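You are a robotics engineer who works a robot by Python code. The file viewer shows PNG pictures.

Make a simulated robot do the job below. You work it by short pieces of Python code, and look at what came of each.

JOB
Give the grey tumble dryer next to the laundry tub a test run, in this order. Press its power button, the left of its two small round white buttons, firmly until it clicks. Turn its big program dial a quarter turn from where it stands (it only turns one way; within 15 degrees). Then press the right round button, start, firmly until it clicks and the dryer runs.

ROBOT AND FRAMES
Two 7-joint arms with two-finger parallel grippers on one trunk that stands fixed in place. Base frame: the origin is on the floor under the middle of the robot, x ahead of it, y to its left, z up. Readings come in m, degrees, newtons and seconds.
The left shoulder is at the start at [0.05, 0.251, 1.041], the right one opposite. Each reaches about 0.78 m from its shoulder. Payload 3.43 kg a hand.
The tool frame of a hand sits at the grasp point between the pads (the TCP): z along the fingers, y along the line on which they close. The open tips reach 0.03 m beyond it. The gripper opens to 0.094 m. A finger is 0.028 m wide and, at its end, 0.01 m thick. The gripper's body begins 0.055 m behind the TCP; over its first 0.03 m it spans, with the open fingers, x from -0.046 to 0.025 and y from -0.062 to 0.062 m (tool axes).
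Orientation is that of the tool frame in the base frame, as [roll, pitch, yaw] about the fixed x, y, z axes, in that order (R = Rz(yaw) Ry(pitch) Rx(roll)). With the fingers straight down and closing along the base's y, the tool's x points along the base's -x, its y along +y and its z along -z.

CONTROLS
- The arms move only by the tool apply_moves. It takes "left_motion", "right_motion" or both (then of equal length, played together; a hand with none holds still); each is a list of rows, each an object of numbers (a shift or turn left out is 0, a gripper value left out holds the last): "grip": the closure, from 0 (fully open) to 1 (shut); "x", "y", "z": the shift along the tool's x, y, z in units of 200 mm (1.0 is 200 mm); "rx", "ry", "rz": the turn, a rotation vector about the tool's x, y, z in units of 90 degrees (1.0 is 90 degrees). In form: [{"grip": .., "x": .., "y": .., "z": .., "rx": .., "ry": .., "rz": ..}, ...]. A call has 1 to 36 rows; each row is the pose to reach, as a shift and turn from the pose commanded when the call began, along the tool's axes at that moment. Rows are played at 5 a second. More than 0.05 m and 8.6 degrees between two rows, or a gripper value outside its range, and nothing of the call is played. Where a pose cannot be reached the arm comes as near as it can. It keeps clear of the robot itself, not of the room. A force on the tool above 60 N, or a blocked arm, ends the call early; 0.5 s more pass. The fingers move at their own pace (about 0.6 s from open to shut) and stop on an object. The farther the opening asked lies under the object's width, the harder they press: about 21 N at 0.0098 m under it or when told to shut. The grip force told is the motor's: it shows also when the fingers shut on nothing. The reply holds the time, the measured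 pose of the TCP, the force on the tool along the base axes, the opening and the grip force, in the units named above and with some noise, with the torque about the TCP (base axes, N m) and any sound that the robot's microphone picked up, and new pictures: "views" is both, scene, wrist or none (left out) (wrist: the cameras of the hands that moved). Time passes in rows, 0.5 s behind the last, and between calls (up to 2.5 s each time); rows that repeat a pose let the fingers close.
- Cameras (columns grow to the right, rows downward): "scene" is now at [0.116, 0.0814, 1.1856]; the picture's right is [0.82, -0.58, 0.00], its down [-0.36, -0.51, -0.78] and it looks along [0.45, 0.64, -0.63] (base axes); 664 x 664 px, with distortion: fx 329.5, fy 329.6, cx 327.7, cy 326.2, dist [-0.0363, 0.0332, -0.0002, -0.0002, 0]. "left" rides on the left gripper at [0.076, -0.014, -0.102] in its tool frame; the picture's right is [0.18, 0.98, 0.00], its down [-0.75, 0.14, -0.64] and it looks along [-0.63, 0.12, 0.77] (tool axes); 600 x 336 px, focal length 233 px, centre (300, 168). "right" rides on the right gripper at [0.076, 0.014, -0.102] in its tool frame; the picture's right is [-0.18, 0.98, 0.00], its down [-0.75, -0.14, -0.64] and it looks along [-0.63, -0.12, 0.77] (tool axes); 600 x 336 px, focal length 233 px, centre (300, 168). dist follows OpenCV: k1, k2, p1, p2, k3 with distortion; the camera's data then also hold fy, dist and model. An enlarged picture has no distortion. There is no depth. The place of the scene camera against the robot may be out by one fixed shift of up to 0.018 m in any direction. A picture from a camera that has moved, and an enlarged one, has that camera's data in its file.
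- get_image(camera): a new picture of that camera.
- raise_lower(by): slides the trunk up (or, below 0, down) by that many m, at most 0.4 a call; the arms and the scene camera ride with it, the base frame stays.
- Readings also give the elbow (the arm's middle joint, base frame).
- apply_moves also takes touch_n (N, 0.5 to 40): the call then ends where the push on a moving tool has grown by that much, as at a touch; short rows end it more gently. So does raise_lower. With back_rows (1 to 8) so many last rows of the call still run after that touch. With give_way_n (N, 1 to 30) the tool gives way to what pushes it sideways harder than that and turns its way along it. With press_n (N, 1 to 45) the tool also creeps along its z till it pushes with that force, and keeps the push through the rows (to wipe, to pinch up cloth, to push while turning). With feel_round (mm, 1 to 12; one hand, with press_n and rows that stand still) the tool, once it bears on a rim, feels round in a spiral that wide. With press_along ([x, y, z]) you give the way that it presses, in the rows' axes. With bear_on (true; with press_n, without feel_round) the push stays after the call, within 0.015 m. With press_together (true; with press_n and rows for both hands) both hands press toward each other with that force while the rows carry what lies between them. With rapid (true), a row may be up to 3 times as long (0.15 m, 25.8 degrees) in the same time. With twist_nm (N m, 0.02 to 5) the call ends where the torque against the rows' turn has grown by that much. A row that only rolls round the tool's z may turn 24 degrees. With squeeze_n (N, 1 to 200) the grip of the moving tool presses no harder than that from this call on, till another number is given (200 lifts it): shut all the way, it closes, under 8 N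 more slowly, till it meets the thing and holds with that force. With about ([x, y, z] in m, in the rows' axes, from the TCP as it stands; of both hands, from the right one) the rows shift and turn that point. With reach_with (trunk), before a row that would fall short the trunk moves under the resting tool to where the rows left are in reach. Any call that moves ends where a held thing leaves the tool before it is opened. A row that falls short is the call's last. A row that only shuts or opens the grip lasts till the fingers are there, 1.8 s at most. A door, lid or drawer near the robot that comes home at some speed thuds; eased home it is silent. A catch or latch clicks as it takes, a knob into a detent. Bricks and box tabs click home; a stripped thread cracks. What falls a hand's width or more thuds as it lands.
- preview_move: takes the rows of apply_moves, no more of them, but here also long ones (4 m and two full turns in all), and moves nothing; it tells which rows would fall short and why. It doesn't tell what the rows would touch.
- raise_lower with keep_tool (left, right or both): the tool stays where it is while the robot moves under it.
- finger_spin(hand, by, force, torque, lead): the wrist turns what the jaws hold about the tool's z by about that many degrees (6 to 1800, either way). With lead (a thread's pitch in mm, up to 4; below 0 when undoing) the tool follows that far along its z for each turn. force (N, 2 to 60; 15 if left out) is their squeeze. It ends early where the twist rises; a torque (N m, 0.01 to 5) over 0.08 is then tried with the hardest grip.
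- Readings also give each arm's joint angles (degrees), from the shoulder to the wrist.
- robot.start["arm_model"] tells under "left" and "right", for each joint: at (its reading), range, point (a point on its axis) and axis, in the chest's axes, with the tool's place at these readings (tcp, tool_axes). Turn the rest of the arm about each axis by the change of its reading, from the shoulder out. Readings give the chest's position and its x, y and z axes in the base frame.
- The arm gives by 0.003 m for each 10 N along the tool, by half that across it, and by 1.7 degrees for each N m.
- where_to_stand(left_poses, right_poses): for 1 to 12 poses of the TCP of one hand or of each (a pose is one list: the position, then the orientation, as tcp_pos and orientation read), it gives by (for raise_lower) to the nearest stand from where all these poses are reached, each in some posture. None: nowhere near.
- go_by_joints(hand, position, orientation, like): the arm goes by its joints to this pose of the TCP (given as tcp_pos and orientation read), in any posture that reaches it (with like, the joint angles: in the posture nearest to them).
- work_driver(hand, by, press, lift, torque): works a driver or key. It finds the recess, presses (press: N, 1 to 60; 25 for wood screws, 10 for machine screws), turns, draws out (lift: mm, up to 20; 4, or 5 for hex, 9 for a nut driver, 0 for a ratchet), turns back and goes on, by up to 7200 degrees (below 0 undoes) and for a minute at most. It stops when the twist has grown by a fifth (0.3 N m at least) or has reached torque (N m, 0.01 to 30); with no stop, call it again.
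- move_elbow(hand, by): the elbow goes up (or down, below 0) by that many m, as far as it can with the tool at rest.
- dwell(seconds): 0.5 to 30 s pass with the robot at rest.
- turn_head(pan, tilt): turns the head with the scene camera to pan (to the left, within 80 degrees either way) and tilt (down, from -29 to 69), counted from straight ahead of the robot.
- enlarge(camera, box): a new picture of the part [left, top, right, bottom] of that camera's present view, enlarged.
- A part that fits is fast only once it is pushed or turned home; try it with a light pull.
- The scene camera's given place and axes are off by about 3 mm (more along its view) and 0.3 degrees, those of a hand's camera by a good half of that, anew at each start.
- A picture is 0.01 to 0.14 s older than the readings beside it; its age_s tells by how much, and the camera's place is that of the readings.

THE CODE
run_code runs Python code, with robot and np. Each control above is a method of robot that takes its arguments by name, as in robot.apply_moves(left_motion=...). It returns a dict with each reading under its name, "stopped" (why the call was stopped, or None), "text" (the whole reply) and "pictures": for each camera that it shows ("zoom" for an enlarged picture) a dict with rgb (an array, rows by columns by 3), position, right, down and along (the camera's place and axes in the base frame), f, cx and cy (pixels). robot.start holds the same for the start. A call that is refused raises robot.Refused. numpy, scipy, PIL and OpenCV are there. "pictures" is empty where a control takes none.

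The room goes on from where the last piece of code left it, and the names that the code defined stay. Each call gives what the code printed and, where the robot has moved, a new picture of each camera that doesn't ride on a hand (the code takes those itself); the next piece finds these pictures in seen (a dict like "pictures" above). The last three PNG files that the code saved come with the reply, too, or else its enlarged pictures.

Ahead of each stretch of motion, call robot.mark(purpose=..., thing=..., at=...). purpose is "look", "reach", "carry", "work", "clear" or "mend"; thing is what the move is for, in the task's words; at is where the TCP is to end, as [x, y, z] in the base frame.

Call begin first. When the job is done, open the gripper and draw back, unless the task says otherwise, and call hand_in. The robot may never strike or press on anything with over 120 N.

Request:
begin()

```text
The code runs in /workdir/runs/start0.
time_s: 0.0
left_tcp_pos: [0.3295, 0.3678, 0.9311]
left_orientation: [180.0, 0.0, -179.9]
left_wrist_force: [-0.4, 0.3, -0.3]
left_moment: [0.02, 0.0, 0.01]
left_finger_gap: 0.0937
left_finger_force: 0.0
left_joint angles: [-14.4, 108.2, 22.3, 123.1, 108.6, -86.3, 38.3]
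left_elbow: [0.0942, 0.5333, 1.1345]
right_tcp_pos: [0.4029, 0.0065, 1.016]
right_orientation: [179.9, 0.0, -180.0]
right_wrist_force: [-0.3, 0.6, 0.5]
right_moment: [-0.04, -0.03, -0.01]
right_finger_gap: 0.0941
right_finger_force: 0.0
right_joint angles: [107.4, 6.3, -80.0, 82.3, -74.1, 103.6, -100.6]
right_elbow: [0.334, -0.2638, 1.1326]
trunk travel left (down, up): [-0.256, 0.175]
chest position: [-0.0004, 0.0001, 1.0413]
chest axes: [[1.0, 0.0, 0.0], [0.0, 1.0, 0.0], [0.0, 0.0, 1.0]]
head pan, tilt: [54.7, 38.9]
at 0 s; pictures: scene
```

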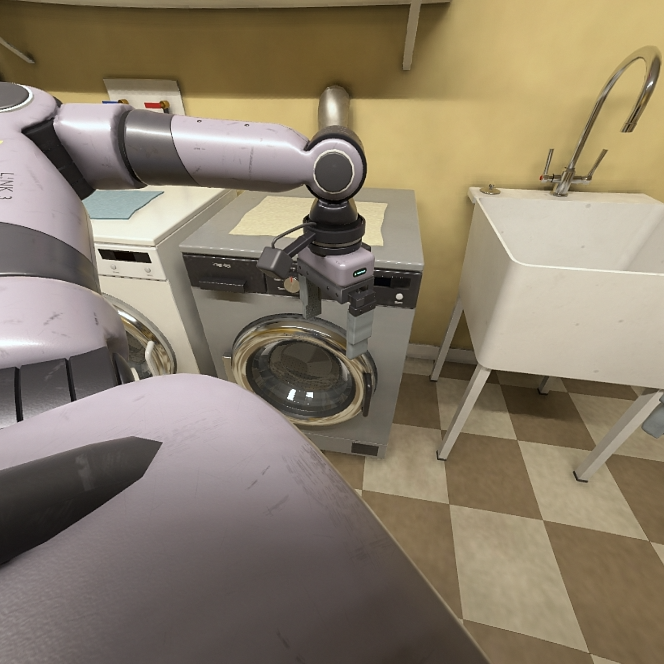

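```python
from PIL import Image
import json
print({k:v for k,v in robot.start.items() if k not in('pictures','text')})
def save(p,name):
    Image.fromarray(np.asarray(p['rgb']).astype(np.uint8)).save(name)
def info(p): 
    print({k:v for k,v in p.items() if k!='rgb'})
S0=robot.start['pictures']['scene']; info(S0)
z=robot.enlarge(camera='scene',box=[230,190,450,410]); Z0=z['pictures']['zoom']; save(Z0,'z0.png'); info(Z0)
L0=robot.get_image(camera='left')['pictures']['left']; save(L0,'l0.png'); info(L0)
R0=robot.get_image(camera='right')['pictures']['right']; save(R0,'r0.png'); info(R0)
```

```text
{'stopped': None, 'time_s': 0.0, 'left_tcp_pos': [0.3295, 0.3678, 0.9311], 'left_orientation': [180.0, 0.0, -179.9], 'left_wrist_force': [-0.4, 0.3, -0.3], 'left_moment': [0.02, 0.0, 0.01], 'left_finger_gap': 0.0937, 'left_finger_force': 0.0, 'left_joint angles': [-14.4, 108.2, 22.3, 123.1, 108.6, -86.3, 38.3], 'left_elbow': [0.0942, 0.5333, 1.1345], 'right_tcp_pos': [0.4029, 0.0065, 1.016], 'right_orientation': [179.9, 0.0, -180.0], 'right_wrist_force': [-0.3, 0.6, 0.5], 'right_moment': [-0.04, -0.03, -0.01], 'right_finger_gap': 0.0941, 'right_finger_force': 0.0, 'right_joint angles': [107.4, 6.3, -80.0, 82.3, -74.1, 103.6, -100.6], 'right_elbow': [0.334, -0.2638, 1.1326], 'trunk travel left (down, up)': [-0.256, 0.175], 'chest position': [-0.0004, 0.0001, 1.0413], 'chest axes': [[1.0, 0.0, 0.0], [0.0, 1.0, 0.0], [0.0, 0.0, 1.0]], 'head pan, tilt': [54.7, 38.9], 'arm_model': {'left': {'at': [-14.37, 108.18, 22.3, 123.1, 108.6, -86.27, 38.33], 'range': [[-66.0, 170.0], [-23.0, 147.0], [-147.0, 147.0], [2.0, 144.0], [-164.0, 164.0], [-115.0, 115.0], [-172.0, 172.0]], 'point': [[0.05, 0.1867, 0.0], [0.05, 0.2511, 0.0], [0.0569, 0.336, 0.027], [0.0928, 0.5315, 0.0923], [0.177, 0.4892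, 0.0927], [0.3305, 0.3682, 0.08], [0.3305, 0.3682, 0.025]], 'axis': [[0.0, -1.0, 0.0], [0.9687, 0.0, -0.2482], [-0.0774, -0.9501, -0.3022], [0.1494, 0.2886, -0.9457], [-0.7835, 0.618, 0.0648], [-0.6193, -0.7852, -0.0002], [-0.0003, 0.0, 1.0]], 'slides': [False, False, False, False, False, False, False], 'tcp': [0.3305, 0.3682, -0.11], 'tool_axes': [[-1.0, -0.0011, -0.0003], [-0.0011, 1.0, 0.0], [0.0003, 0.0, -1.0]]}, 'right': {'at': [107.36, 6.32, -79.96, 82.32, -74.06, 103.59, -100.59], 'range': [[-66.0, 170.0], [-23.0, 147.0], [-147.0, 147.0], [2.0, 144.0], [-164.0, 164.0], [-115.0, 115.0], [-172.0, 172.0]], 'point': [[0.05, -0.1867, 0.0], [0.05, -0.2511, 0.0], [0.1347, -0.261, 0.0265], [0.3333, -0.2643, 0.0922], [0.3684, -0.1811, 0.1194], [0.4032, 0.006, 0.1657], [0.4032, 0.0061, 0.1107]], 'axis': [[0.0, -1.0, 0.0], [0.2984, 0.0, -0.9545], [0.9487, -0.11, 0.2965], [-0.3121, -0.1733, 0.9341], [0.1777, 0.9552, 0.2366], [-0.9831, 0.183, -0.0005], [0.0008, 0.0015, -1.0]], 'slides': [False, False, False, False, False, False, False], 'tcp': [0.4033, 0.0063, -0.0243], 'tool_axes': [[-1.0, -0.0008, -0.0008], [-0.0008, 1.0, 0.0015], [0.0008, 0.0015, -1.0]]}}}
{'position': array([0.116 , 0.0814, 1.1856]), 'right': array([ 0.8162, -0.5778,  0.    ]), 'down': array([-0.3626, -0.5122, -0.7785]), 'along': array([ 0.4498,  0.6354, -0.6276]), 'f': 329.5, 'cx': 327.7, 'cy': 326.2, 'fy': 329.6, 'dist': array([-0.0363,  0.0332, -0.0002, -0.0002,  0.    ]), 'model': 'radial', 'age_s': 0.081}
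{'position': array([0.116 , 0.0814, 1.1856]), 'right': array([ 0.8162, -0.5778,  0.    ]), 'down': array([-0.3626, -0.5122, -0.7785]), 'along': array([ 0.4498,  0.6354, -0.6276]), 'f': 987.3, 'cx': 294.5, 'cy': 411.1, 'age_s': 0.081}
{'position': array([0.2555, 0.3536, 1.0344]), 'right': array([-1.855e-01,  9.826e-01, -1.000e-04]), 'down': array([0.7532, 0.1423, 0.6422]), 'along': array([ 0.6311,  0.119 , -0.7666]), 'f': 233.0, 'cx': 300.0, 'cy': 168.0, 'age_s': 0.087}
{'position': array([0.3272, 0.0214, 1.1206]), 'right': array([0.1824, 0.9832, 0.0013]), 'down': array([ 0.754 , -0.1408,  0.6416]), 'along': array([ 0.631 , -0.116 , -0.7671]), 'f': 233.0, 'cx': 300.0, 'cy': 168.0, 'age_s': 0.094}
at 0 s; pictures: z0.png, l0.png, r0.png
```

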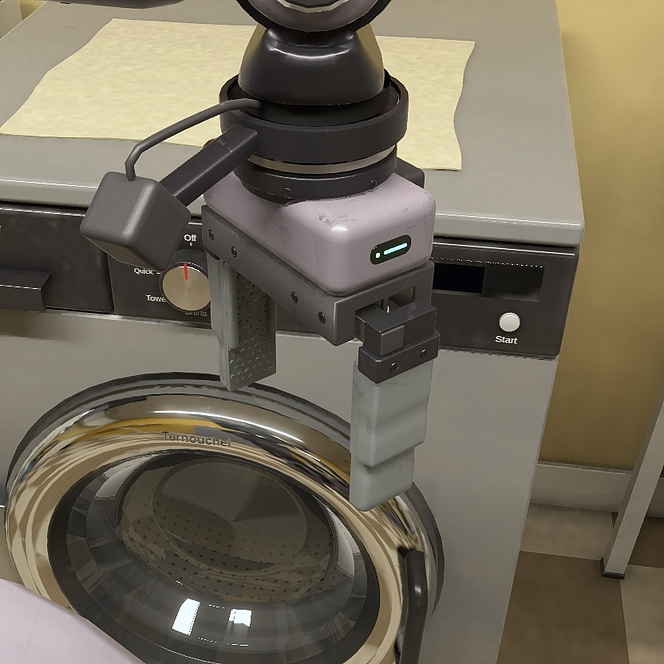

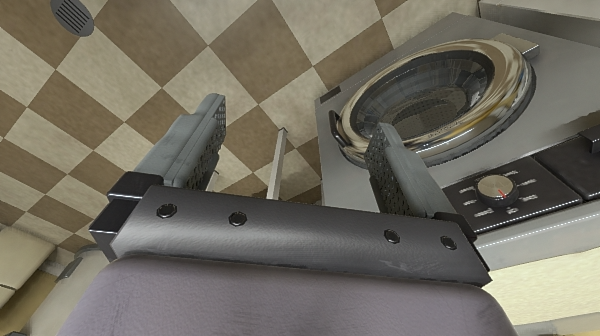

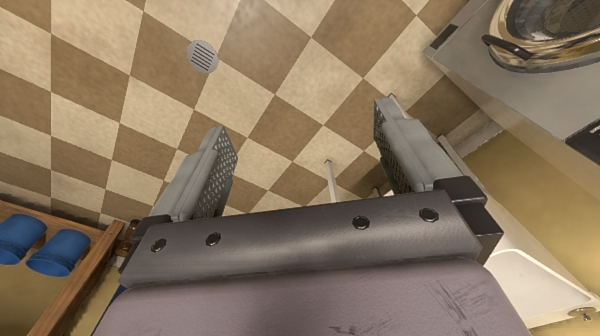

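```python
Z1=robot.enlarge(camera='left',box=[430,130,600,260])['pictures']['zoom']; save(Z1,'z1.png'); info(Z1); print(Z1['rgb'].shape)
Z2=robot.enlarge(camera='scene',box=[240,230,350,340])['pictures']['zoom']; save(Z2,'z2.png'); info(Z2)
Z3=robot.enlarge(camera='scene',box=[330,230,440,340])['pictures']['zoom']; save(Z3,'z3.png'); info(Z3)
```

```text
{'position': array([0.2555, 0.3536, 1.0344]), 'right': array([-1.855e-01,  9.826e-01, -1.000e-04]), 'down': array([0.7532, 0.1423, 0.6422]), 'along': array([ 0.6311,  0.119 , -0.7666]), 'f': 602.3, 'cx': -175.4, 'cy': 98.2, 'age_s': 0.087}
(336, 600, 3)
{'position': array([0.116 , 0.0814, 1.1856]), 'right': array([ 0.8162, -0.5778,  0.    ]), 'down': array([-0.3626, -0.5122, -0.7785]), 'along': array([ 0.4498,  0.6354, -0.6276]), 'f': 1980.4, 'cx': 529.4, 'cy': 580.6, 'age_s': 0.081}
{'position': array([0.116 , 0.0814, 1.1856]), 'right': array([ 0.8162, -0.5778,  0.    ]), 'down': array([-0.3626, -0.5122, -0.7785]), 'along': array([ 0.4498,  0.6354, -0.6276]), 'f': 1976.0, 'cx': -13.8, 'cy': 580.3, 'age_s': 0.081}
at 0 s; pictures: z1.png, z2.png, z3.png
```

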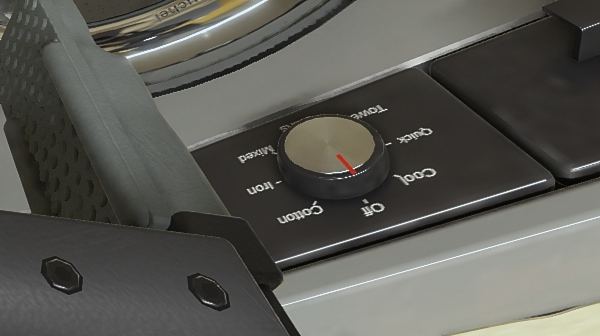

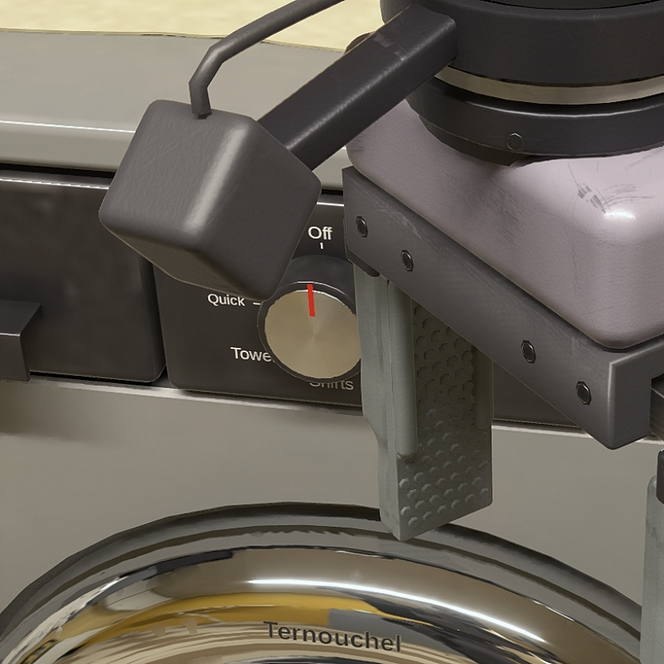

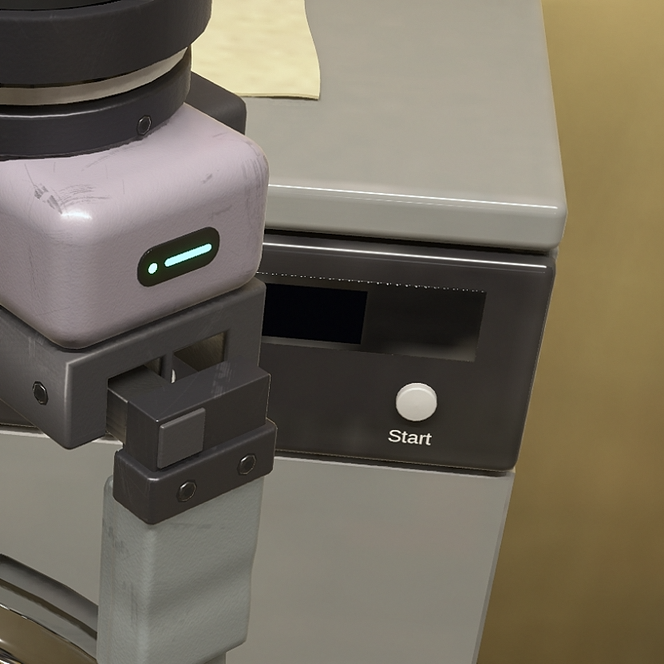

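```python
import cv2
from scipy.spatial.transform import Rotation as Rot
def ray(p,u,v):
    if 'dist' in p and p.get('dist') is not None:
        K=np.array([[p['f'],0,p['cx']],[0,p.get('fy',p['f']),p['cy']],[0,0,1]])
        x,y=cv2.undistortPoints(np.array([[[u,v]]],float),K,np.array(p['dist']))[0,0]
    else:
        x=(u-p['cx'])/p['f']; y=(v-p['cy'])/p['f']
    d=np.array(p['along'])+x*np.array(p['right'])+y*np.array(p['down'])
    return np.array(p['position']),d/np.linalg.norm(d)
def tri(*rays):
    A=np.zeros((3,3));b=np.zeros(3)
    for o,d in rays:
        M=np.eye(3)-np.outer(d,d);A+=M;b+=M@o
    X=np.linalg.solve(A,b)
    return X,[float(np.linalg.norm(np.cross(X-o,d))) for o,d in rays]
def proj(p,X):
    d=np.array(X)-p['position']; z=d@p['along']
    return p['cx']+p['f']*(d@p['right'])/z, p['cy']+p['f']*(d@p['down'])/z
def onplane(r,P,n):
    o,d=r; return o+d*((np.array(P)-o)@n)/(d@n)
np.set_printoptions(precision=4,suppress=True)
print('dial',tri(ray(Z2,314,333),ray(Z1,329,144)))
print('red in',tri(ray(Z2,312,316),ray(Z1,339,155)))
print('Off',tri(ray(Z2,320,233),ray(Z1,371,209)))
print('Quick',tri(ray(Z2,226,300),ray(Z1,414,136)))
print('panel bottom left',tri(ray(Z2,170,386),ray(Z1,420,68)))
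ez=np.array([0,0,1.])
def hdir(p,a,b):
    n=np.cross(ray(p,*a)[1],ray(p,*b)[1]); d=np.cross(n,ez); d/=np.linalg.norm(d); return d, np.degrees(np.arctan2(d[1],d[0]))
print(hdir(Z0,(0,202),(578,246)))
print(hdir(Z0,(112,315),(556,358)))
print(hdir(Z1,(282,303),(600,197)))
print(hdir(Z1,(275,262),(548,179)))
# floor corner
print(onplane(ray(S0,383,459),[0,0,0],ez), onplane(ray(L0,315,98),[0,0,0],ez),onplane(ray(R0,424,52),[0,0,0],ez))
print(tri(ray(S0,383,459),ray(L0,315,98),ray(R0,424,52)))
```

```text
dial (array([0.5919, 0.9642, 0.5729]), [0.005270333546805348, 0.005270333546805334])
red in (array([0.611 , 0.9996, 0.562 ]), [0.006607880276302557, 0.006607880276302459])
Off (array([0.3245, 0.4688, 0.953 ]), [0.007883807050548593, 0.007883807050548796])
Quick (array([0.748 , 1.4265, 0.3155]), [0.003736686019878707, 0.0037366860198785774])
panel bottom left (array([0.5099, 1.0147, 0.5408]), [0.005637976830845976, 0.005637976830846071])
(array([-0.7157,  0.6984,  0.    ]), np.float64(135.70141290201374))
(array([-0.707 ,  0.7072,  0.    ]), np.float64(134.9920275736964))
(array([ 0.783, -0.622,  0.   ]), np.float64(-38.46037210232213))
(array([ 0.7069, -0.7073,  0.    ]), np.float64(-45.012970080385294))
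[0.6699 0.4964 0.    ] [0.679 0.504 0.   ] [0.6912 0.514  0.    ]
(array([ 0.6839,  0.5074, -0.0089]), [0.010832379266231793, 0.0023000887249310297, 0.012923738223876534])
at 0 s; pictures: none, as the robot has not moved
```

```python
Z4=robot.enlarge(camera='right',box=[480,100,600,190])['pictures']['zoom']; save(Z4,'z4.png'); info(Z4)
Z5=robot.enlarge(camera='right',box=[400,0,600,112])['pictures']['zoom']; save(Z5,'z5.png'); info(Z5)
Z6=robot.enlarge(camera='scene',box=[300,350,420,470])['pictures']['zoom']; save(Z6,'z6.png'); info(Z6)
```

```text
{'position': array([0.3272, 0.0214, 1.1206]), 'right': array([0.1824, 0.9832, 0.0013]), 'down': array([ 0.754 , -0.1408,  0.6416]), 'along': array([ 0.631 , -0.116 , -0.7671]), 'f': 870.0, 'cx': -520.0, 'cy': 253.9, 'age_s': 0.094}
{'position': array([0.3272, 0.0214, 1.1206]), 'right': array([0.1824, 0.9832, 0.0013]), 'down': array([ 0.754 , -0.1408,  0.6416]), 'along': array([ 0.631 , -0.116 , -0.7671]), 'f': 699.1, 'cx': -300.0, 'cy': 504.0, 'age_s': 0.094}
{'position': array([0.116 , 0.0814, 1.1856]), 'right': array([ 0.8162, -0.5778,  0.    ]), 'down': array([-0.3626, -0.5122, -0.7785]), 'along': array([ 0.4498,  0.6354, -0.6276]), 'f': 1807.0, 'cx': 153.3, 'cy': -130.7, 'age_s': 0.081}
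at 0 s; pictures: z4.png, z5.png, z6.png
```

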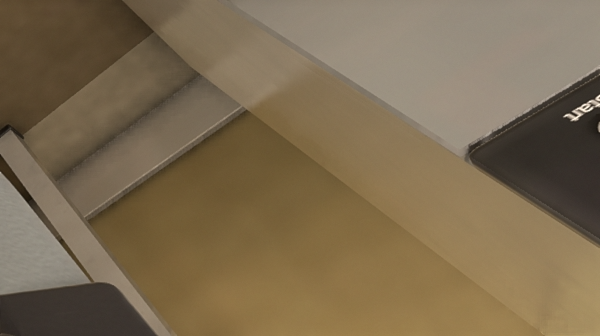

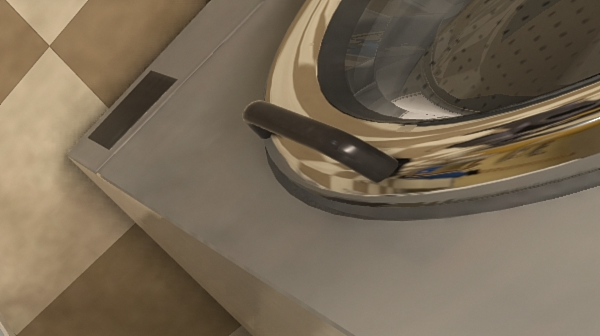

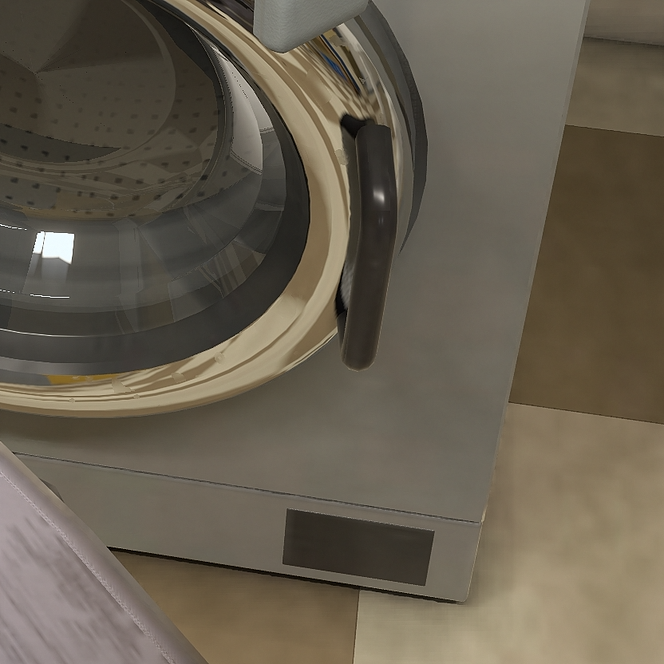

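```python
n=np.array([1,1,0])/2**.5; t=np.array([1,-1,0])/2**.5
def ntz(X): return np.array([X@n,X@t,X[2]])
def W(a,b,c): return a*n+b*t+c*ez
for nm,rs in dict(corner=(ray(Z3,514,471),ray(Z4,469,155)),t=(ray(Z3,429,439),ray(Z4,570,116)),ventBR=(ray(Z6,426,586),ray(Z5,88,138)),ventTR=(ray(Z6,434,531),ray(Z5,109,150)),ventTL=(ray(Z6,286,509),ray(Z5,177,79)),ventBL=(ray(Z6,283,564),ray(Z5,151,70))).items():
    X,e=tri(*rs); print(nm,X,ntz(X),e)
for d in (0.79,0.80,0.81,0.82,0.83):
    print(d,'start',ntz(onplane(ray(Z3,416,403),d*n,n)),'dial',ntz(onplane(ray(Z2,314,333),d*n,n)),ntz(onplane(ray(Z1,329,144),d*n,n)),'Off',ntz(onplane(ray(Z2,320,233),d*n,n)),ntz(onplane(ray(Z1,371,209),d*n,n)))
```

```text
corner [0.6782 0.498  0.7182] [0.8317 0.1274 0.7182] [0.008639607365826694, 0.008639607365826925]
t [0.6513 0.5224 0.7302] [0.8299 0.0912 0.7302] [0.007886589221311146, 0.007886589221311332]
ventBR [ 0.6674  0.528  -0.0059] [ 0.8452  0.0986 -0.0059] [0.008037030246091457, 0.008037030246091438]
ventTR [0.6694 0.5308 0.0578] [0.8487 0.098  0.0578] [0.007346150556134612, 0.007346150556134592]
ventTL [0.5951 0.6004 0.062 ] [ 0.8454 -0.0038  0.062 ] [0.007146010833269602, 0.007146010833269772]
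ventBL [ 0.5931  0.5969 -0.0007] [ 0.8414 -0.0027 -0.0007] [0.00764388544752977, 0.0076438854475296926]
0.79 start [0.79   0.0802 0.7635] dial [ 0.79   -0.1736  0.7682] [ 0.79   -0.1709  0.7889] Off [ 0.79   -0.1681  0.8135] [ 0.79   -0.1648  0.8332]
0.8 start [0.8    0.0811 0.7571] dial [ 0.8    -0.1767  0.7618] [ 0.8    -0.1737  0.7821] Off [ 0.8    -0.171   0.8077] [ 0.8    -0.1675  0.8276]
0.81 start [0.81   0.0819 0.7506] dial [ 0.81   -0.1797  0.7554] [ 0.81   -0.1765  0.7752] Off [ 0.81  -0.174  0.802] [ 0.81   -0.1701  0.822 ]
0.82 start [0.82   0.0828 0.7441] dial [ 0.82   -0.1828  0.749 ] [ 0.82   -0.1793  0.7684] Off [ 0.82   -0.177   0.7963] [ 0.82   -0.1728  0.8164]
0.83 start [0.83   0.0836 0.7376] dial [ 0.83   -0.1858  0.7426] [ 0.83   -0.1822  0.7616] Off [ 0.83   -0.1799  0.7906] [ 0.83   -0.1755  0.8108]
at 0 s; pictures: none, as the robot has not moved
```

```python
from scipy.optimize import least_squares
M=[ # (scene ray, other ray, plane id)
 (ray(Z3,514,471),ray(Z4,469,155),None),(ray(Z3,429,439),ray(Z4,570,116),0),
 (ray(Z6,426,586),ray(Z5,88,138),1),(ray(Z6,434,531),ray(Z5,109,150),1),(ray(Z6,286,509),ray(Z5,177,79),1),(ray(Z6,283,564),ray(Z5,151,70),1),
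 (ray(Z2,320,233),ray(Z1,371,209),0),(ray(Z2,226,300),ray(Z1,414,136),0),(ray(Z2,314,333),ray(Z1,329,144),2),(ray(Z2,312,316),ray(Z1,339,155),2)]
def res(x):
    s=x[:3]; r=[]
    for (o,d),r2,k in M:
        if k is None:
            X,e=tri((o+s,d),r2); r.append(2*e[0])
        else:
            D=[x[3],x[4],x[3]-0.022][k]
            r+=list(ntz(onplane((o+s,d),D*n,n)-onplane(r2,D*n,n))[1:]*(0.4 if k==1 else 1))
    return np.r_[r,s*0.15]
o=least_squares(res,[0,0,0,.83,.84]); print(o.x,o.fun)
sh=o.x[:3]
def sray(p,u,v):
    a,b=ray(p,u,v); return a+sh,b
D=o.x[3]
print('start',ntz(onplane(sray(Z3,416,403),(D-.005)*n,n)),'dial',ntz(onplane(sray(Z2,314,333),(D-.022)*n,n)))
print('power?',ntz(onplane(sray(Z3,160,376),(D-.005)*n,n)))
for uv in [(396,403),(437,403)]: print(ntz(onplane(sray(Z3,*uv),(D-.005)*n,n)))
for uv in [(283,146),(376,142)]: print(ntz(onplane(ray(Z1,*uv),(D-.022)*n,n)))
print('TCP',ntz(np.array(robot.start['left_tcp_pos'])),'shoulder',ntz(np.array([.05,.251,1.041])))
```

```text
[0.0076 0.0064 0.0139 0.8351 0.8382] [ 0.0002  0.0001  0.0016  0.0002 -0.0009 -0.0003  0.0002 -0.0002  0.0006
  0.0004 -0.0001 -0.0009 -0.0007 -0.0001 -0.0007  0.0005  0.0006  0.0002
 -0.0008  0.0011  0.001   0.0021]
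start [0.8301 0.0836 0.7578] dial [ 0.8131 -0.1769  0.7736]
power? [ 0.8301 -0.0193  0.7594]
[0.8301 0.0758 0.7569]
[0.8301 0.0918 0.7587]
[ 0.8131 -0.1573  0.7633]
[ 0.8131 -0.1963  0.7823]
TCP [ 0.4931 -0.0271  0.9311] shoulder [ 0.2128 -0.1421  1.041 ]
at 0 s; pictures: none, as the robot has not moved
```

```python
state=dict(robot.start)
def pose(r=None):
    r=r or state
    return np.array(r['left_tcp_pos']),Rot.from_euler('xyz',r['left_orientation'],degrees=True)
def row(p0,R0_,p,R,g=None):
    d=R0_.inv().apply(p-p0)/0.2; rv=(R0_.inv()*R).as_rotvec(degrees=True)/90
    o=dict(x=float(d[0]),y=float(d[1]),z=float(d[2]),rx=float(rv[0]),ry=float(rv[1]),rz=float(rv[2]))
    if g is not None:o['grip']=float(g)
    return o
def line(p1,R1,N,g0=None,g1=None,via=None):
    p0,R0_=pose(); rv=(R0_.inv()*R1).as_rotvec(); rows=[]
    for i in range(1,N+1):
        s=(1-np.cos(np.pi*i/N))/2
        p=p0+(p1-p0)*s if via is None else (1-s)**2*p0+2*s*(1-s)*via+s*s*p1
        rows.append(row(p0,R0_,p,R0_*Rot.from_rotvec(rv*s),None if g1 is None else g0+(g1-g0)*s))
    return rows
def go(rows,**k):
    global state
    r=robot.apply_moves(left_motion=rows,**k); state=r
    print('\n'.join(l for l in r['text'].split('\n') if not l.startswith('right_')))
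    print('ntz',ntz(np.array(r['left_tcp_pos'])),'F',ntz(np.array(r['left_wrist_force'])),'M',ntz(np.array(r['left_moment'])))
    return r
RH=Rot.from_matrix(np.c_[-ez,-t,n])
print(RH.as_euler('xyz',degrees=True))
P1=W(0.70,-0.02,0.76)
rows=line(P1,RH,20,0,1)
print(robot.preview_move(left_motion=rows)['text'])
p0,Rc=pose()
rz=lambda a:Rot.from_euler('z',a,degrees=True)
seq=[(P1,RH),(W(.805,-.02,.758),RH),(W(.76,-.02,.758),RH),(W(.76,-.177,.774),RH),(W(.80,-.177,.774),RH),(W(.80,-.177,.774),RH*rz(45)),(W(.80,-.177,.774),RH*rz(90)),(W(.76,-.177,.774),RH*rz(90)),(W(.76,.084,.758),RH),(W(.805,.084,.758),RH)]
pv=robot.preview_move(left_motion=[row(p0,Rc,p,R) for p,R in seq]); print(pv)
```

```text
[-45.  90.   0.]
left hand would fall short: row 15, 16, 17, 18, 19, 20 (row 15: joint 1, 2 at its end (1 is at the shoulder); short by 0.006 m and 2.0 degrees; another posture of the arm reaches the last pose; with reach_with the robot looks for a place from which the rows are in reach)
{'stopped': None, 'text': 'left hand would fall short: row 1, 2, 3, 4, 5, 6, 7, 8, 9, 10 (row 1: joint 1, 2 at its end (1 is at the shoulder); short by 0.046 m and 16.0 degrees; another posture of the arm reaches the last pose; with reach_with the robot looks for a place from which the rows are in reach)', 'left hand would fall short': 'row 1, 2, 3, 4, 5, 6, 7, 8, 9, 10 (row 1: joint 1, 2 at its end (1 is at the shoulder); short by 0.046 m and 16.0 degrees; another posture of the arm reaches the last pose; with reach_with the robot looks for a place from which the rows are in reach)', 'pictures': {}}
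at 0 s; pictures: scene
```

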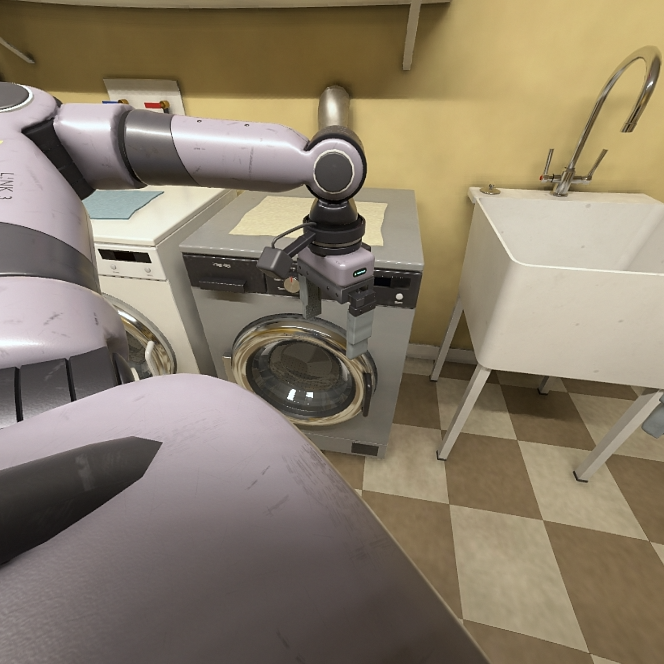

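```python
import warnings; warnings.filterwarnings('ignore')
AM=robot.start['arm_model']['left']
q0=np.array(AM['at']); rng=np.array(AM['range']); PT=np.array(AM['point']); AX=np.array(AM['axis']); AX/=np.linalg.norm(AX,axis=1)[:,None]
TA=np.array(AM['tool_axes']).T
def fk(q,h=1.0413,all=False):
    R=np.eye(3);p=np.zeros(3);pts=[]
    for i in range(7):
        pts.append(R@PT[i]+p+[0,0,h])
        Ri=Rot.from_rotvec(AX[i]*np.radians(q[i]-q0[i])).as_matrix()
        p=p+R@(PT[i]-Ri@PT[i]); R=R@Ri
    out=(R@np.array(AM['tcp'])+p+[0,0,h],Rot.from_matrix(R@TA))
    return out+(pts,) if all else out
def ik(p,R,qs,h=1.0413,w=0.0003):
    def f(q):
        a,b=fk(q,h); return np.r_[(a-p)*10,(b.inv()*R).as_rotvec()*2,(q-qs)*w]
    o=least_squares(f,np.clip(qs,rng[:,0]+2.1,rng[:,1]-2.1),bounds=(rng[:,0]+2,rng[:,1]-2))
    return o.x,np.linalg.norm(o.fun[:6])
np.set_printoptions(precision=3,suppress=True,linewidth=160)
rs=np.random.RandomState(0)
for k in range(14):
    qs=q0 if k==0 else rs.uniform(rng[:,0],rng[:,1])
    q,e=ik(P1,RH,qs)
    if e<0.02: print(q.round(0),round(e,4),'elbow',ntz(fk(q,all=True)[2][3]))
for roll in (-90,-45,0,45,90,180):
    print(roll,robot.preview_move(left_motion=line(P1,RH*rz(roll),30,0,1))['text'])
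```

```text
[  8.  52. -34.  95. -47. -71. 107.] 0.001 elbow [ 0.403 -0.272  0.852]
[ 15. -18.  46.  94. -14.  -2.  -9.] 0.0003 elbow [ 0.222 -0.026  0.767]
[ 16. -19.  48.  94.  27.  -3. -52.] 0.0003 elbow [ 0.222 -0.018  0.77 ]
[ 15. -17.  46.  94. -25.  -3.   2.] 0.0006 elbow [ 0.222 -0.028  0.766]
[ -3.  24.   0.  94. -64. -47.  88.] 0.0005 elbow [ 0.306 -0.223  0.77 ]
[  85.  -10.  145.   95.   50.  -68. -151.] 0.0003 elbow [0.392 0.093 0.998]
[ 22.  59. -56.  94. -39. -79. 115.] 0.0002 elbow [ 0.439 -0.267  0.891]
[ -2.  29.  -4.  94. 118.  51. -89.] 0.0009 elbow [ 0.32  -0.237  0.779]
-90 every row is in reach
-45 every row is in reach
0 left hand would fall short: row 23, 24, 25, 26, 27, 28, 29, 30 (row 23: joint 1, 2 at its end (1 is at the shoulder); short by 0.011 m and 4.0 degrees; another posture of the arm reaches the last pose; with reach_with the robot looks for a place from which the rows are in reach)
45 left hand would fall short: row 23, 24, 25, 26, 27, 28, 29, 30 (row 23: joint 1, 2 at its end (1 is at the shoulder); short by 0.012 m and 4.0 degrees; another posture of the arm reaches the last pose; with reach_with the robot looks for a place from which the rows are in reach)
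90 left hand would fall short: row 22, 23, 24, 25, 26, 27, 28, 29, 30 (row 22: joint 1, 2 at its end (1 is at the shoulder); short by 0.006 m and 2.0 degrees; another posture of the arm reaches the last pose; with reach_with the robot looks for a place from which the rows are in reach)
180 left hand would fall short: row 20, 21, 22, 23, 24, 25, 26, 27, 28, 29, 30 (row 20: joint 1, 2 at its end (1 is at the shoulder); short by 0.012 m and 6.0 degrees; another posture of the arm reaches the last pose; with reach_with the robot looks for a place from which the rows are in reach)
at 0 s; pictures: scene
```

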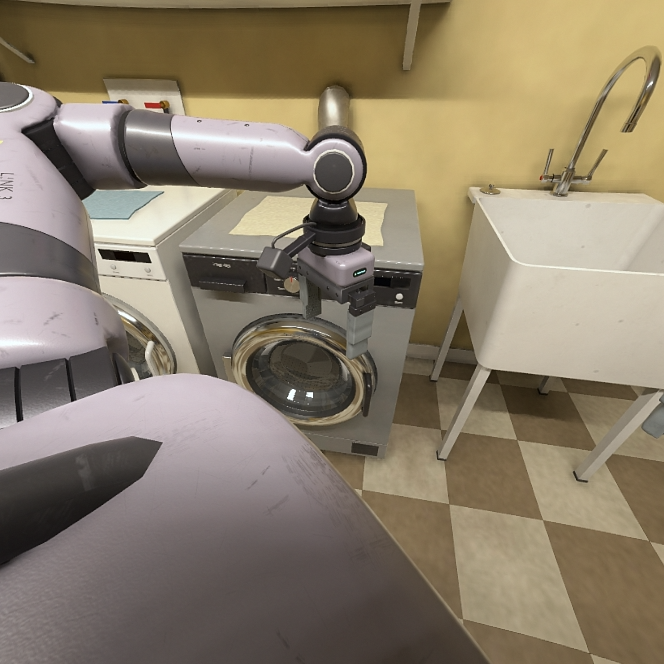

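```python
for roll in (-90,-45):
    Rr=RH*rz(roll)
    seq=[(W(.805,-.02,.758),Rr),(W(.76,-.02,.758),Rr),(W(.76,-.177,.774),Rr),(W(.80,-.177,.774),Rr),(W(.80,-.177,.774),Rr*rz(45)),(W(.80,-.177,.774),Rr*rz(90)),(W(.76,-.177,.774),Rr*rz(90)),(W(.76,.084,.758),Rr*rz(90)),(W(.805,.084,.758),Rr*rz(90))]
    print(roll,robot.preview_move(left_motion=line(P1,Rr,24)+[row(p0,Rc,p,R) for p,R in seq])['text'])
    rv=(Rc.inv()*Rr).as_rotvec(); print('angle',np.degrees(np.linalg.norm(rv)))
    q=q0.copy()
    for s in np.linspace(0,1,21)[1:]:
        q,e=ik(p0+(P1-p0)*s,Rc*Rot.from_rotvec(rv*s),q)
        if round(s*20)%4==0: print(round(s,2),q.round(0),round(e,3),ntz(fk(q,all=True)[2][3]))
    for p,R in seq:
        q,e=ik(p,R,q); print(q.round(0),round(e,3),ntz(fk(q,all=True)[2][3]))
```

```text
-90 left hand would fall short: row 25 (row 25: joint 7 at its end (1 is at the shoulder); short by 0.006 m and 0.0 degrees; another posture of the arm reaches the last pose; with reach_with the robot looks for a place from which the rows are in reach)
angle 148.532431978197
0.2 [-12.  76.  28. 128.  80. -90.  52.] 0.0 [ 0.421 -0.345  0.975]
0.4 [-20.  54.  32. 131.  55. -76.  61.] 0.0 [ 0.359 -0.345  0.879]
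0.6 [-18.  32.  26. 128.  27. -57.  70.] 0.0 [ 0.289 -0.299  0.799]
0.8 [ -7.   5.  27. 116.   2. -33.  78.] 0.0 [ 0.226 -0.181  0.746]
1.0 [ 15. -18.  46.  94. -12.  -2.  79.] 0.0 [ 0.221 -0.026  0.767]
[ 30.  -2.  50.  68. -12.   3.  78.] 0.0 [ 0.328 -0.031  0.79 ]
[ 23.  -9.  49.  81. -12.  -0.  79.] 0.0 [ 0.282 -0.028  0.775]
[ 2. 11. 45. 89.  6. -8. 90.] 0.0 [ 0.282 -0.175  0.753]
[ 8. 17. 43. 78.  7. -6. 90.] 0.0 [ 0.321 -0.175  0.765]
[  6.  19.  41.  78. -16.  -6.  70.] 0.0 [ 0.322 -0.186  0.767]
[  4.  21.  38.  78. -38.  -7.  51.] 0.0 [ 0.322 -0.201  0.77 ]
[ -3.  17.  38.  89. -36. -11.  52.] 0.0 [ 0.284 -0.213  0.76 ]
[ 22.   8.   7.  68. -85. -36.  89.] 0.001 [ 0.335 -0.082  0.776]
[ 31.  13.   5.  53. -89. -34.  99.] 0.0 [ 0.376 -0.073  0.802]
-45 every row is in reach
angle 119.94228177729305
0.2 [-10.  84.  21. 130.  79. -88.  51.] 0.0 [ 0.433 -0.342  1.015]
0.4 [-19.  66.  24. 133.  48. -80.  60.] 0.0 [ 0.395 -0.35   0.929]
0.6 [-19.  51.  14. 130.  14. -66.  71.] 0.0 [ 0.349 -0.336  0.86 ]
0.8 [-12.  29.   9. 117. -21. -49.  86.] 0.0 [ 0.293 -0.272  0.785]
1.0 [ -1.  10.  14.  94. -70. -33. 123.] 0.0 [ 0.264 -0.17   0.749]
[ 17.  19.  13.  68. -77. -26. 136.] 0.0 [ 0.355 -0.144  0.779]
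[  9.  16.  14.  81. -72. -30. 129.] 0.0 [ 0.317 -0.158  0.762]
[-11.  28.  27.  88. -57. -21. 132.] 0.0 [ 0.297 -0.27   0.785]
[ -2.  31.  26.  78. -60. -17. 134.] 0.0 [ 0.331 -0.25   0.789]
[ -7.  41.  15.  78. -61. -27. 104.] 0.0 [ 0.348 -0.29   0.82 ]
[-10.  51.   3.  78. -57. -36.  70.] 0.0 [ 0.37  -0.315  0.856]
[-20.  50.   8.  88. -55. -41.  67.] 0.0 [ 0.345 -0.337  0.858]
[ 23.  21. -14.  68. -68. -49.  49.] 0.0 [ 0.375 -0.126  0.791]
[ 32.  22. -15.  53. -71. -44.  56.] 0.0 [ 0.403 -0.103  0.815]
at 0 s; pictures: scene
```

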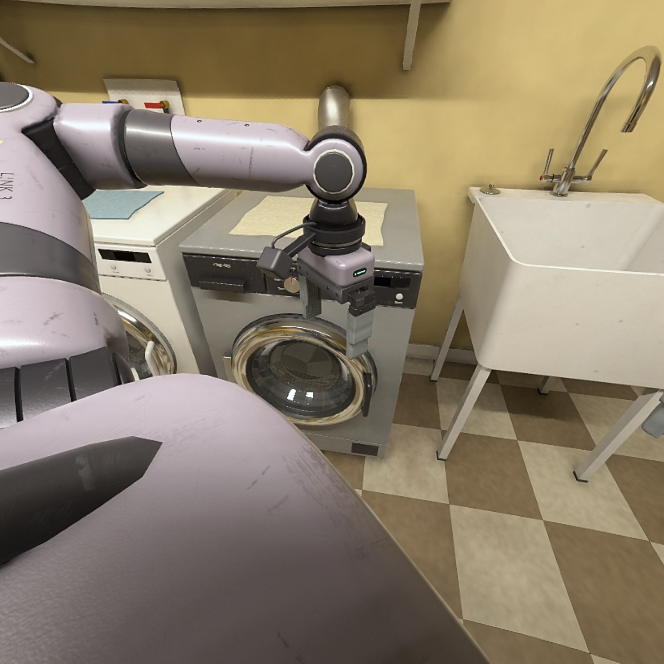

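```python
RA=RH*rz(-45)
robot.mark(purpose='reach',thing='power button of the grey tumble dryer',at=P1.tolist())
r=go(line(P1,RA,24,0,1),views='both')
L1=r['pictures']['left']; save(L1,'l1.png'); info(L1)
Z7=robot.enlarge(camera='scene',box=[260,220,440,400])['pictures']['zoom']; save(Z7,'z7.png'); info(Z7)
```

```text
time_s: 5.0
left_tcp_pos: [0.4812, 0.507, 0.7605]
left_orientation: [-90.4, 45.2, -45.5]
left_wrist_force: [0.6, 0.1, -1.2]
left_moment: [0.01, 0.01, 0.0]
left_finger_gap: 0.0
left_finger_force: 16.5
left_joint angles: [1.4, 3.1, 20.3, 94.7, -71.9, -25.6, 117.6]
left_elbow: [0.0743, 0.273, 0.746]
left joints allow a turn about the tool's z of: [330.0, -30.0]
trunk travel left (down, up): [-0.256, 0.175]
chest position: [-0.0003, 0.0001, 1.0413]
chest axes: [[1.0, 0.0, -0.0001], [0.0, 1.0, 0.0], [0.0001, 0.0, 1.0]]
head pan, tilt: [54.7, 38.9]
ntz [ 0.699 -0.018  0.76 ] F [ 0.495  0.354 -1.2  ] M [ 0.014 -0.     0.   ]
{'position': array([0.454, 0.391, 0.716]), 'right': array([-0.403,  0.401, -0.823]), 'down': array([-0.899, -0.002,  0.438]), 'along': array([0.174, 0.916, 0.361]), 'f': 233.0, 'cx': 300.0, 'cy': 168.0, 'age_s': 0.11}
{'position': array([0.116, 0.081, 1.186]), 'right': array([ 0.816, -0.578, -0.   ]), 'down': array([-0.363, -0.512, -0.778]), 'along': array([ 0.45 ,  0.635, -0.628]), 'f': 1208.8, 'cx': 249.4, 'cy': 391.8, 'age_s': 0.104}
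at 5 s; pictures: scene, l1.png, z7.png
```

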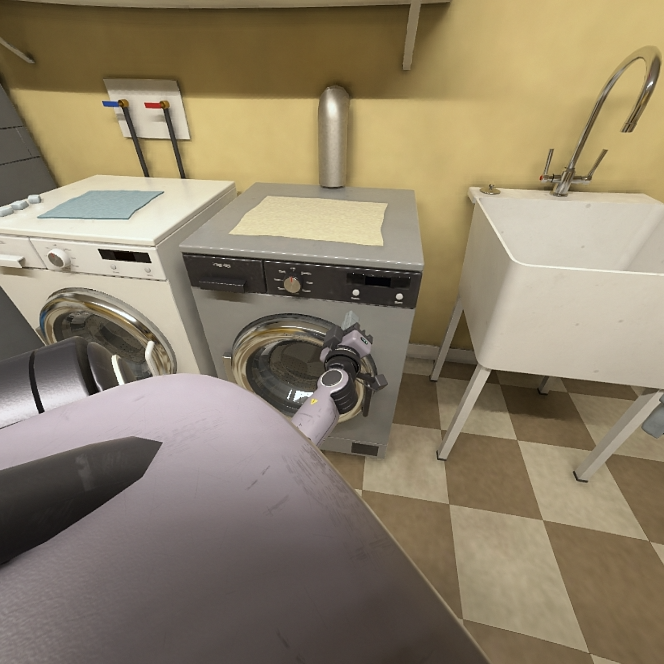

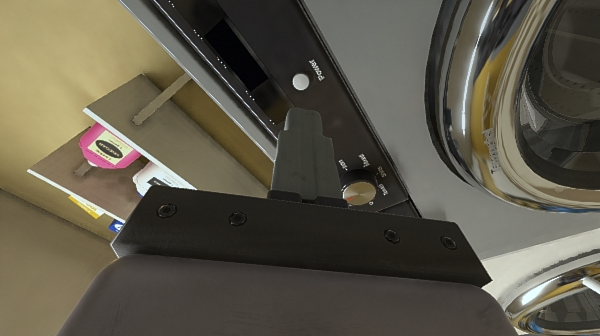

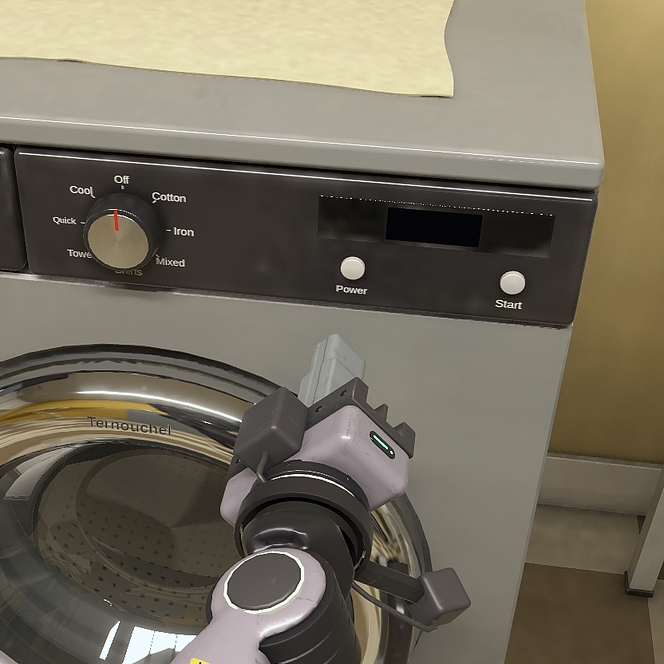

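```python
np.set_printoptions(precision=4,suppress=True,linewidth=160)
def zoom(cam,box,name):
    p=robot.enlarge(camera=cam,box=box)['pictures']['zoom']; save(p,name); return p
Z8=zoom('left',[240,55,370,128],'z8.png')
Z9=zoom('left',[300,145,430,218],'z9.png')
Z10=zoom('scene',[270,230,410,370],'z10.png')
```

```text
at 5 s; pictures: z8.png, z9.png, z10.png
```

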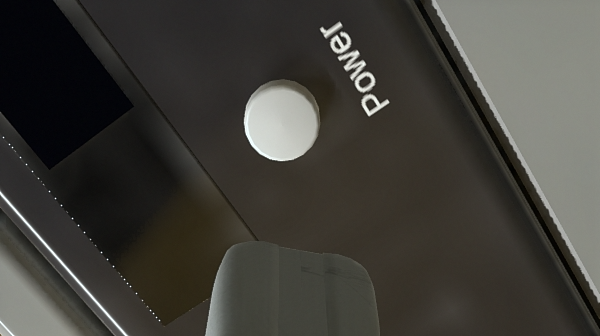

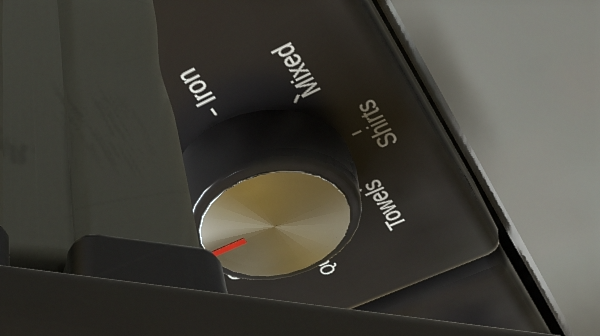

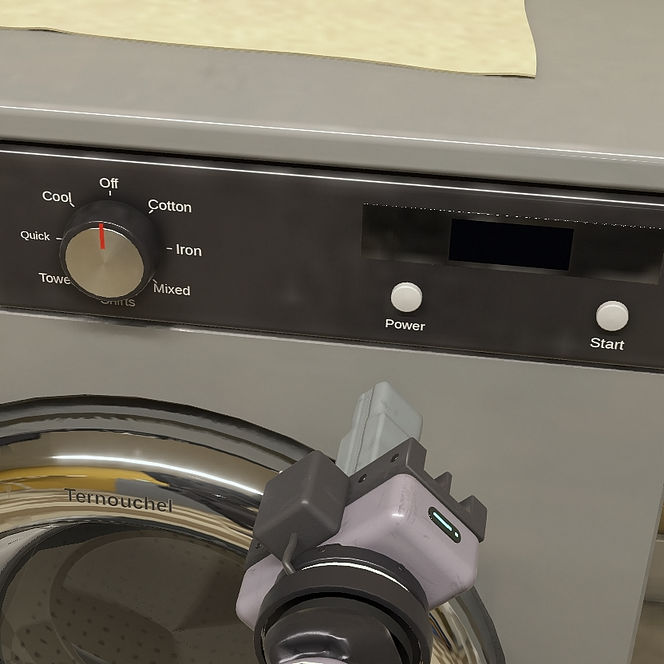

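```python
for nm,rs_ in dict(power=(sray(Z10,406,299),ray(Z8,281.5,123)),dial=(sray(Z10,103.5,262),ray(Z9,275,224),ray(Z1,329,144)),dialHH=(ray(Z9,275,224),ray(Z1,329,144)),
  iron=(sray(Z10,189,250),ray(Z9,198,87),ray(Z1,260,188)),ironHH=(ray(Z9,198,87),ray(Z1,260,188)),mixed=(sray(Z10,172,289),ray(Z9,297,71),ray(Z1,258,157)),
  ptxt=(sray(Z10,405,325),ray(Z8,355,69)),disp=(sray(Z10,449,260),ray(Z8,134,106)),disp2=(sray(Z10,451,219),ray(Z8,51,170))).items():
    X,e=tri(*rs_); print(nm,ntz(X),np.round(e,4))
print('start',ntz(onplane(sray(Z10,612,318),.829*n,n)),'power',ntz(onplane(sray(Z10,406,299),.829*n,n)))
for uv in [(245,123),(318,123),(281,85),(281,161)]: print(ntz(onplane(ray(Z8,*uv),.829*n,n)))
for uv in [(59,257),(149,265)]: print(ntz(onplane(sray(Z10,*uv),.81*n,n)))
for uv in [(62,235),(160,248)]: print(ntz(onplane(sray(Z10,*uv),.832*n,n)))
```

```text
power [ 0.8251 -0.0215  0.76  ] [0.0005 0.0005]
dial [ 0.808  -0.1763  0.776 ] [0.001  0.0015 0.0005]
dialHH [ 0.8078 -0.1767  0.7758] [0.001 0.001]
iron [ 0.8274 -0.1357  0.7758] [0.0008 0.0018 0.0009]
ironHH [ 0.8272 -0.136   0.7756] [0.0013 0.0013]
mixed [ 0.8282 -0.146   0.7515] [0.001  0.0022 0.0021]
ptxt [ 0.8281 -0.0216  0.7419] [0.0008 0.0008]
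disp [ 0.8276 -0.0014  0.784 ] [0.0007 0.0007]
disp2 [ 0.8275 -0.002   0.8077] [0.0005 0.0005]
start [0.829  0.0838 0.7578] power [ 0.829  -0.0212  0.7577]
[ 0.829  -0.0187  0.7671]
[ 0.829  -0.0276  0.7542]
[ 0.829  -0.0166  0.7563]
[ 0.829  -0.0299  0.7654]
[ 0.81   -0.1996  0.7761]
[ 0.81   -0.1521  0.7762]
[ 0.832  -0.2043  0.7757]
[ 0.832  -0.1515  0.7732]
at 5 s; pictures: none, as the robot has not moved
```

```python
PW=(-0.0215,0.760)
pp=W(0.785,*PW)
robot.mark(purpose='reach',thing='power button',at=pp.tolist())
r=go(line(pp,RA,7),views='wrist'); save(r['pictures']['left'],'l2.png')
def lin(p1,R1,N,g=None):
    p0,R0_=pose(); rv=(R0_.inv()*R1).as_rotvec()
    return [row(p0,R0_,p0+(p1-p0)*i/N,R0_*Rot.from_rotvec(rv*i/N),g) for i in range(1,N+1)]
assert np.linalg.norm(r['left_wrist_force'])<4
robot.mark(purpose='work',thing='power button',at=W(0.798,*PW).tolist())
r=go([dict(z=0.0015*i/0.2) for i in range(1,17)],touch_n=14,views='wrist'); save(r['pictures']['left'],'l3.png')
Z=zoom('scene',[270,230,410,370],'z11.png')
```

```text
time_s: 6.7
left_tcp_pos: [0.5421, 0.5729, 0.7602]
left_orientation: [-89.8, 45.0, -44.8]
left_wrist_force: [-0.4, -0.4, -0.6]
left_moment: [0.01, 0.03, -0.02]
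left_finger_gap: 0.0
left_finger_force: 16.7
left_joint angles: [15.5, 11.2, 22.7, 74.2, -78.8, -20.6, 127.2]
left_elbow: [0.1452, 0.3176, 0.7652]
left joints allow a turn about the tool's z of: [330.0, -40.0]
trunk travel left (down, up): [-0.256, 0.175]
chest position: [-0.0004, 0.0001, 1.0413]
chest axes: [[1.0, 0.0, 0.0], [0.0, 1.0, -0.0001], [0.0, 0.0001, 1.0]]
head pan, tilt: [54.7, 38.9]
ntz [ 0.7884 -0.0218  0.7602] F [-0.5657 -0.     -0.6   ] M [ 0.0283 -0.0141 -0.02  ]
time_s: 9.1
left_tcp_pos: [0.545, 0.5781, 0.7592]
left_orientation: [-89.8, 45.0, -44.8]
left_wrist_force: [-1.9, -1.3, -1.5]
left_moment: [0.0, 0.04, -0.01]
left_finger_gap: 0.0
left_finger_force: 16.8
left_joint angles: [16.5, 12.0, 22.6, 72.3, -80.2, -20.2, 129.0]
left_elbow: [0.1515, 0.3199, 0.7683]
left joints allow a turn about the tool's z of: [330.0, -40.0]
trunk travel left (down, up): [-0.256, 0.175]
chest position: [-0.0005, 0.0, 1.0412]
chest axes: [[1.0, 0.0, 0.0001], [0.0, 1.0, 0.0001], [-0.0001, -0.0001, 1.0]]
head pan, tilt: [54.7, 38.9]
heard: click
stopped in row 9 (left hand): the force on the tool changed by as much as was asked; the commanded pose now lies on the row's line, as far along as the tool got
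ntz [ 0.7942 -0.0234  0.7592] F [-2.2627 -0.4243 -1.5   ] M [ 0.0283 -0.0283 -0.01  ]
at 9 s; pictures: scene, l2.png, l3.png, z11.png
```

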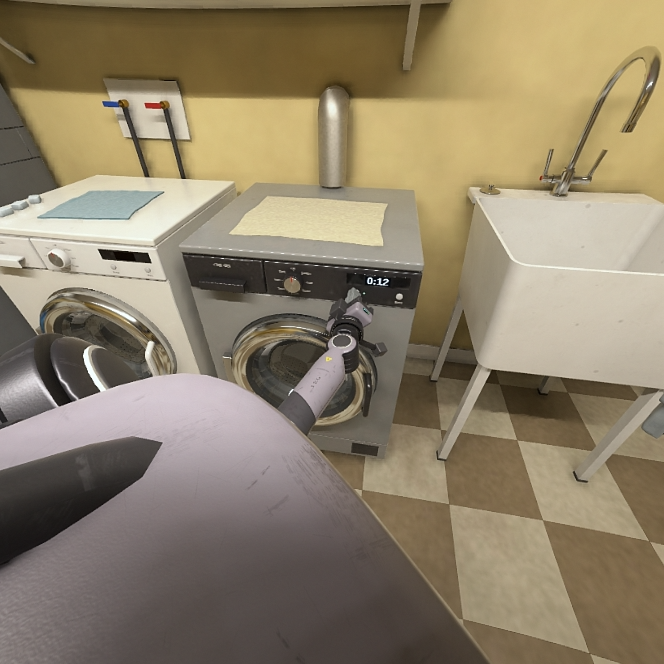

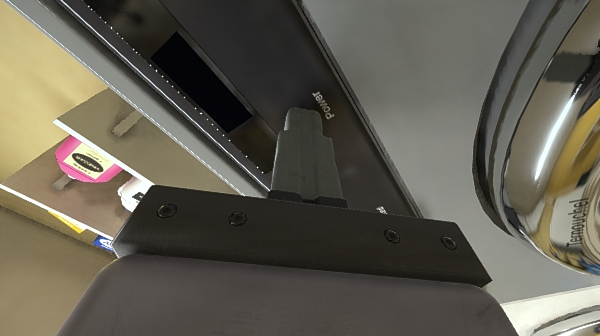

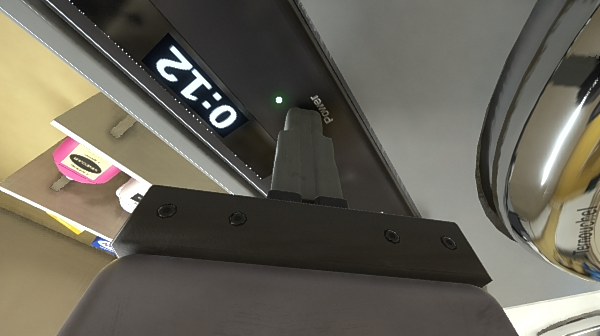

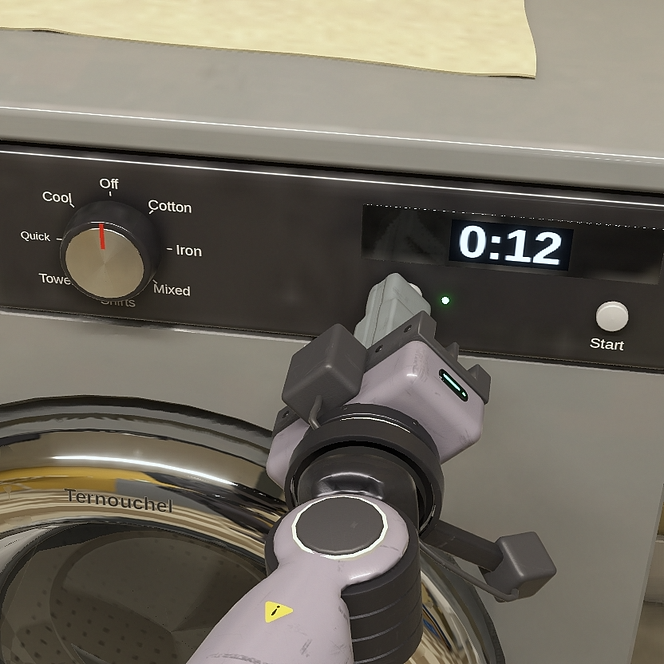

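```python
DL=(-0.1765,0.776)
p0,Rc=pose()
g=robot.get_image(camera='left'); print(g['text'])
def bez(P,R1,N,gf=None):
    p0,R0_=pose(); rv=(R0_.inv()*R1).as_rotvec(); rows=[]; P=[p0]+list(P)
    from math import comb
    k=len(P)-1
    for i in range(1,N+1):
        s=(1-np.cos(np.pi*i/N))/2
        p=sum(comb(k,j)*s**j*(1-s)**(k-j)*P[j] for j in range(k+1))
        rows.append(row(p0,R0_,p,R0_*Rot.from_rotvec(rv*s),None if gf is None else gf(s)))
    return rows
for roll in (-45,-20,0,15):
  Rr=RH*rz(roll)
  rows=bez([W(.735,*PW),W(.725,*DL),W(.755,*DL)],Rr,14)
  for sg in (1,-1):
    seq=[(W(.793,*DL),Rr),(W(.793,*DL),Rr*rz(45*sg)),(W(.793,*DL),Rr*rz(93*sg)),(W(.755,*DL),Rr*rz(93*sg)),(W(.76,.0835,.76),Rr*rz(93*sg)),(W(.805,.0835,.76),Rr*rz(93*sg))]
    print(roll,sg,robot.preview_move(left_motion=rows+[row(p0,Rc,p,R) for p,R in seq])['text'])
```

```text
taken
-45 1 every row is in reach
-45 -1 every row is in reach
-20 1 every row is in reach
-20 -1 every row is in reach
0 1 every row is in reach
0 -1 left hand would fall short: row 19, 20 (row 19: joint 7 at its end (1 is at the shoulder); short by 0.051 m and 0.0 degrees; another posture of the arm reaches the last pose; with reach_with the robot looks for a place from which the rows are in reach)
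15 1 every row is in reach
15 -1 left hand would fall short: row 20 (row 20: joint 7 at its end (1 is at the shoulder); short by 0.007 m and 0.0 degrees; another posture of the arm reaches the last pose; with reach_with the robot looks for a place from which the rows are in reach)
at 9 s; pictures: scene
```

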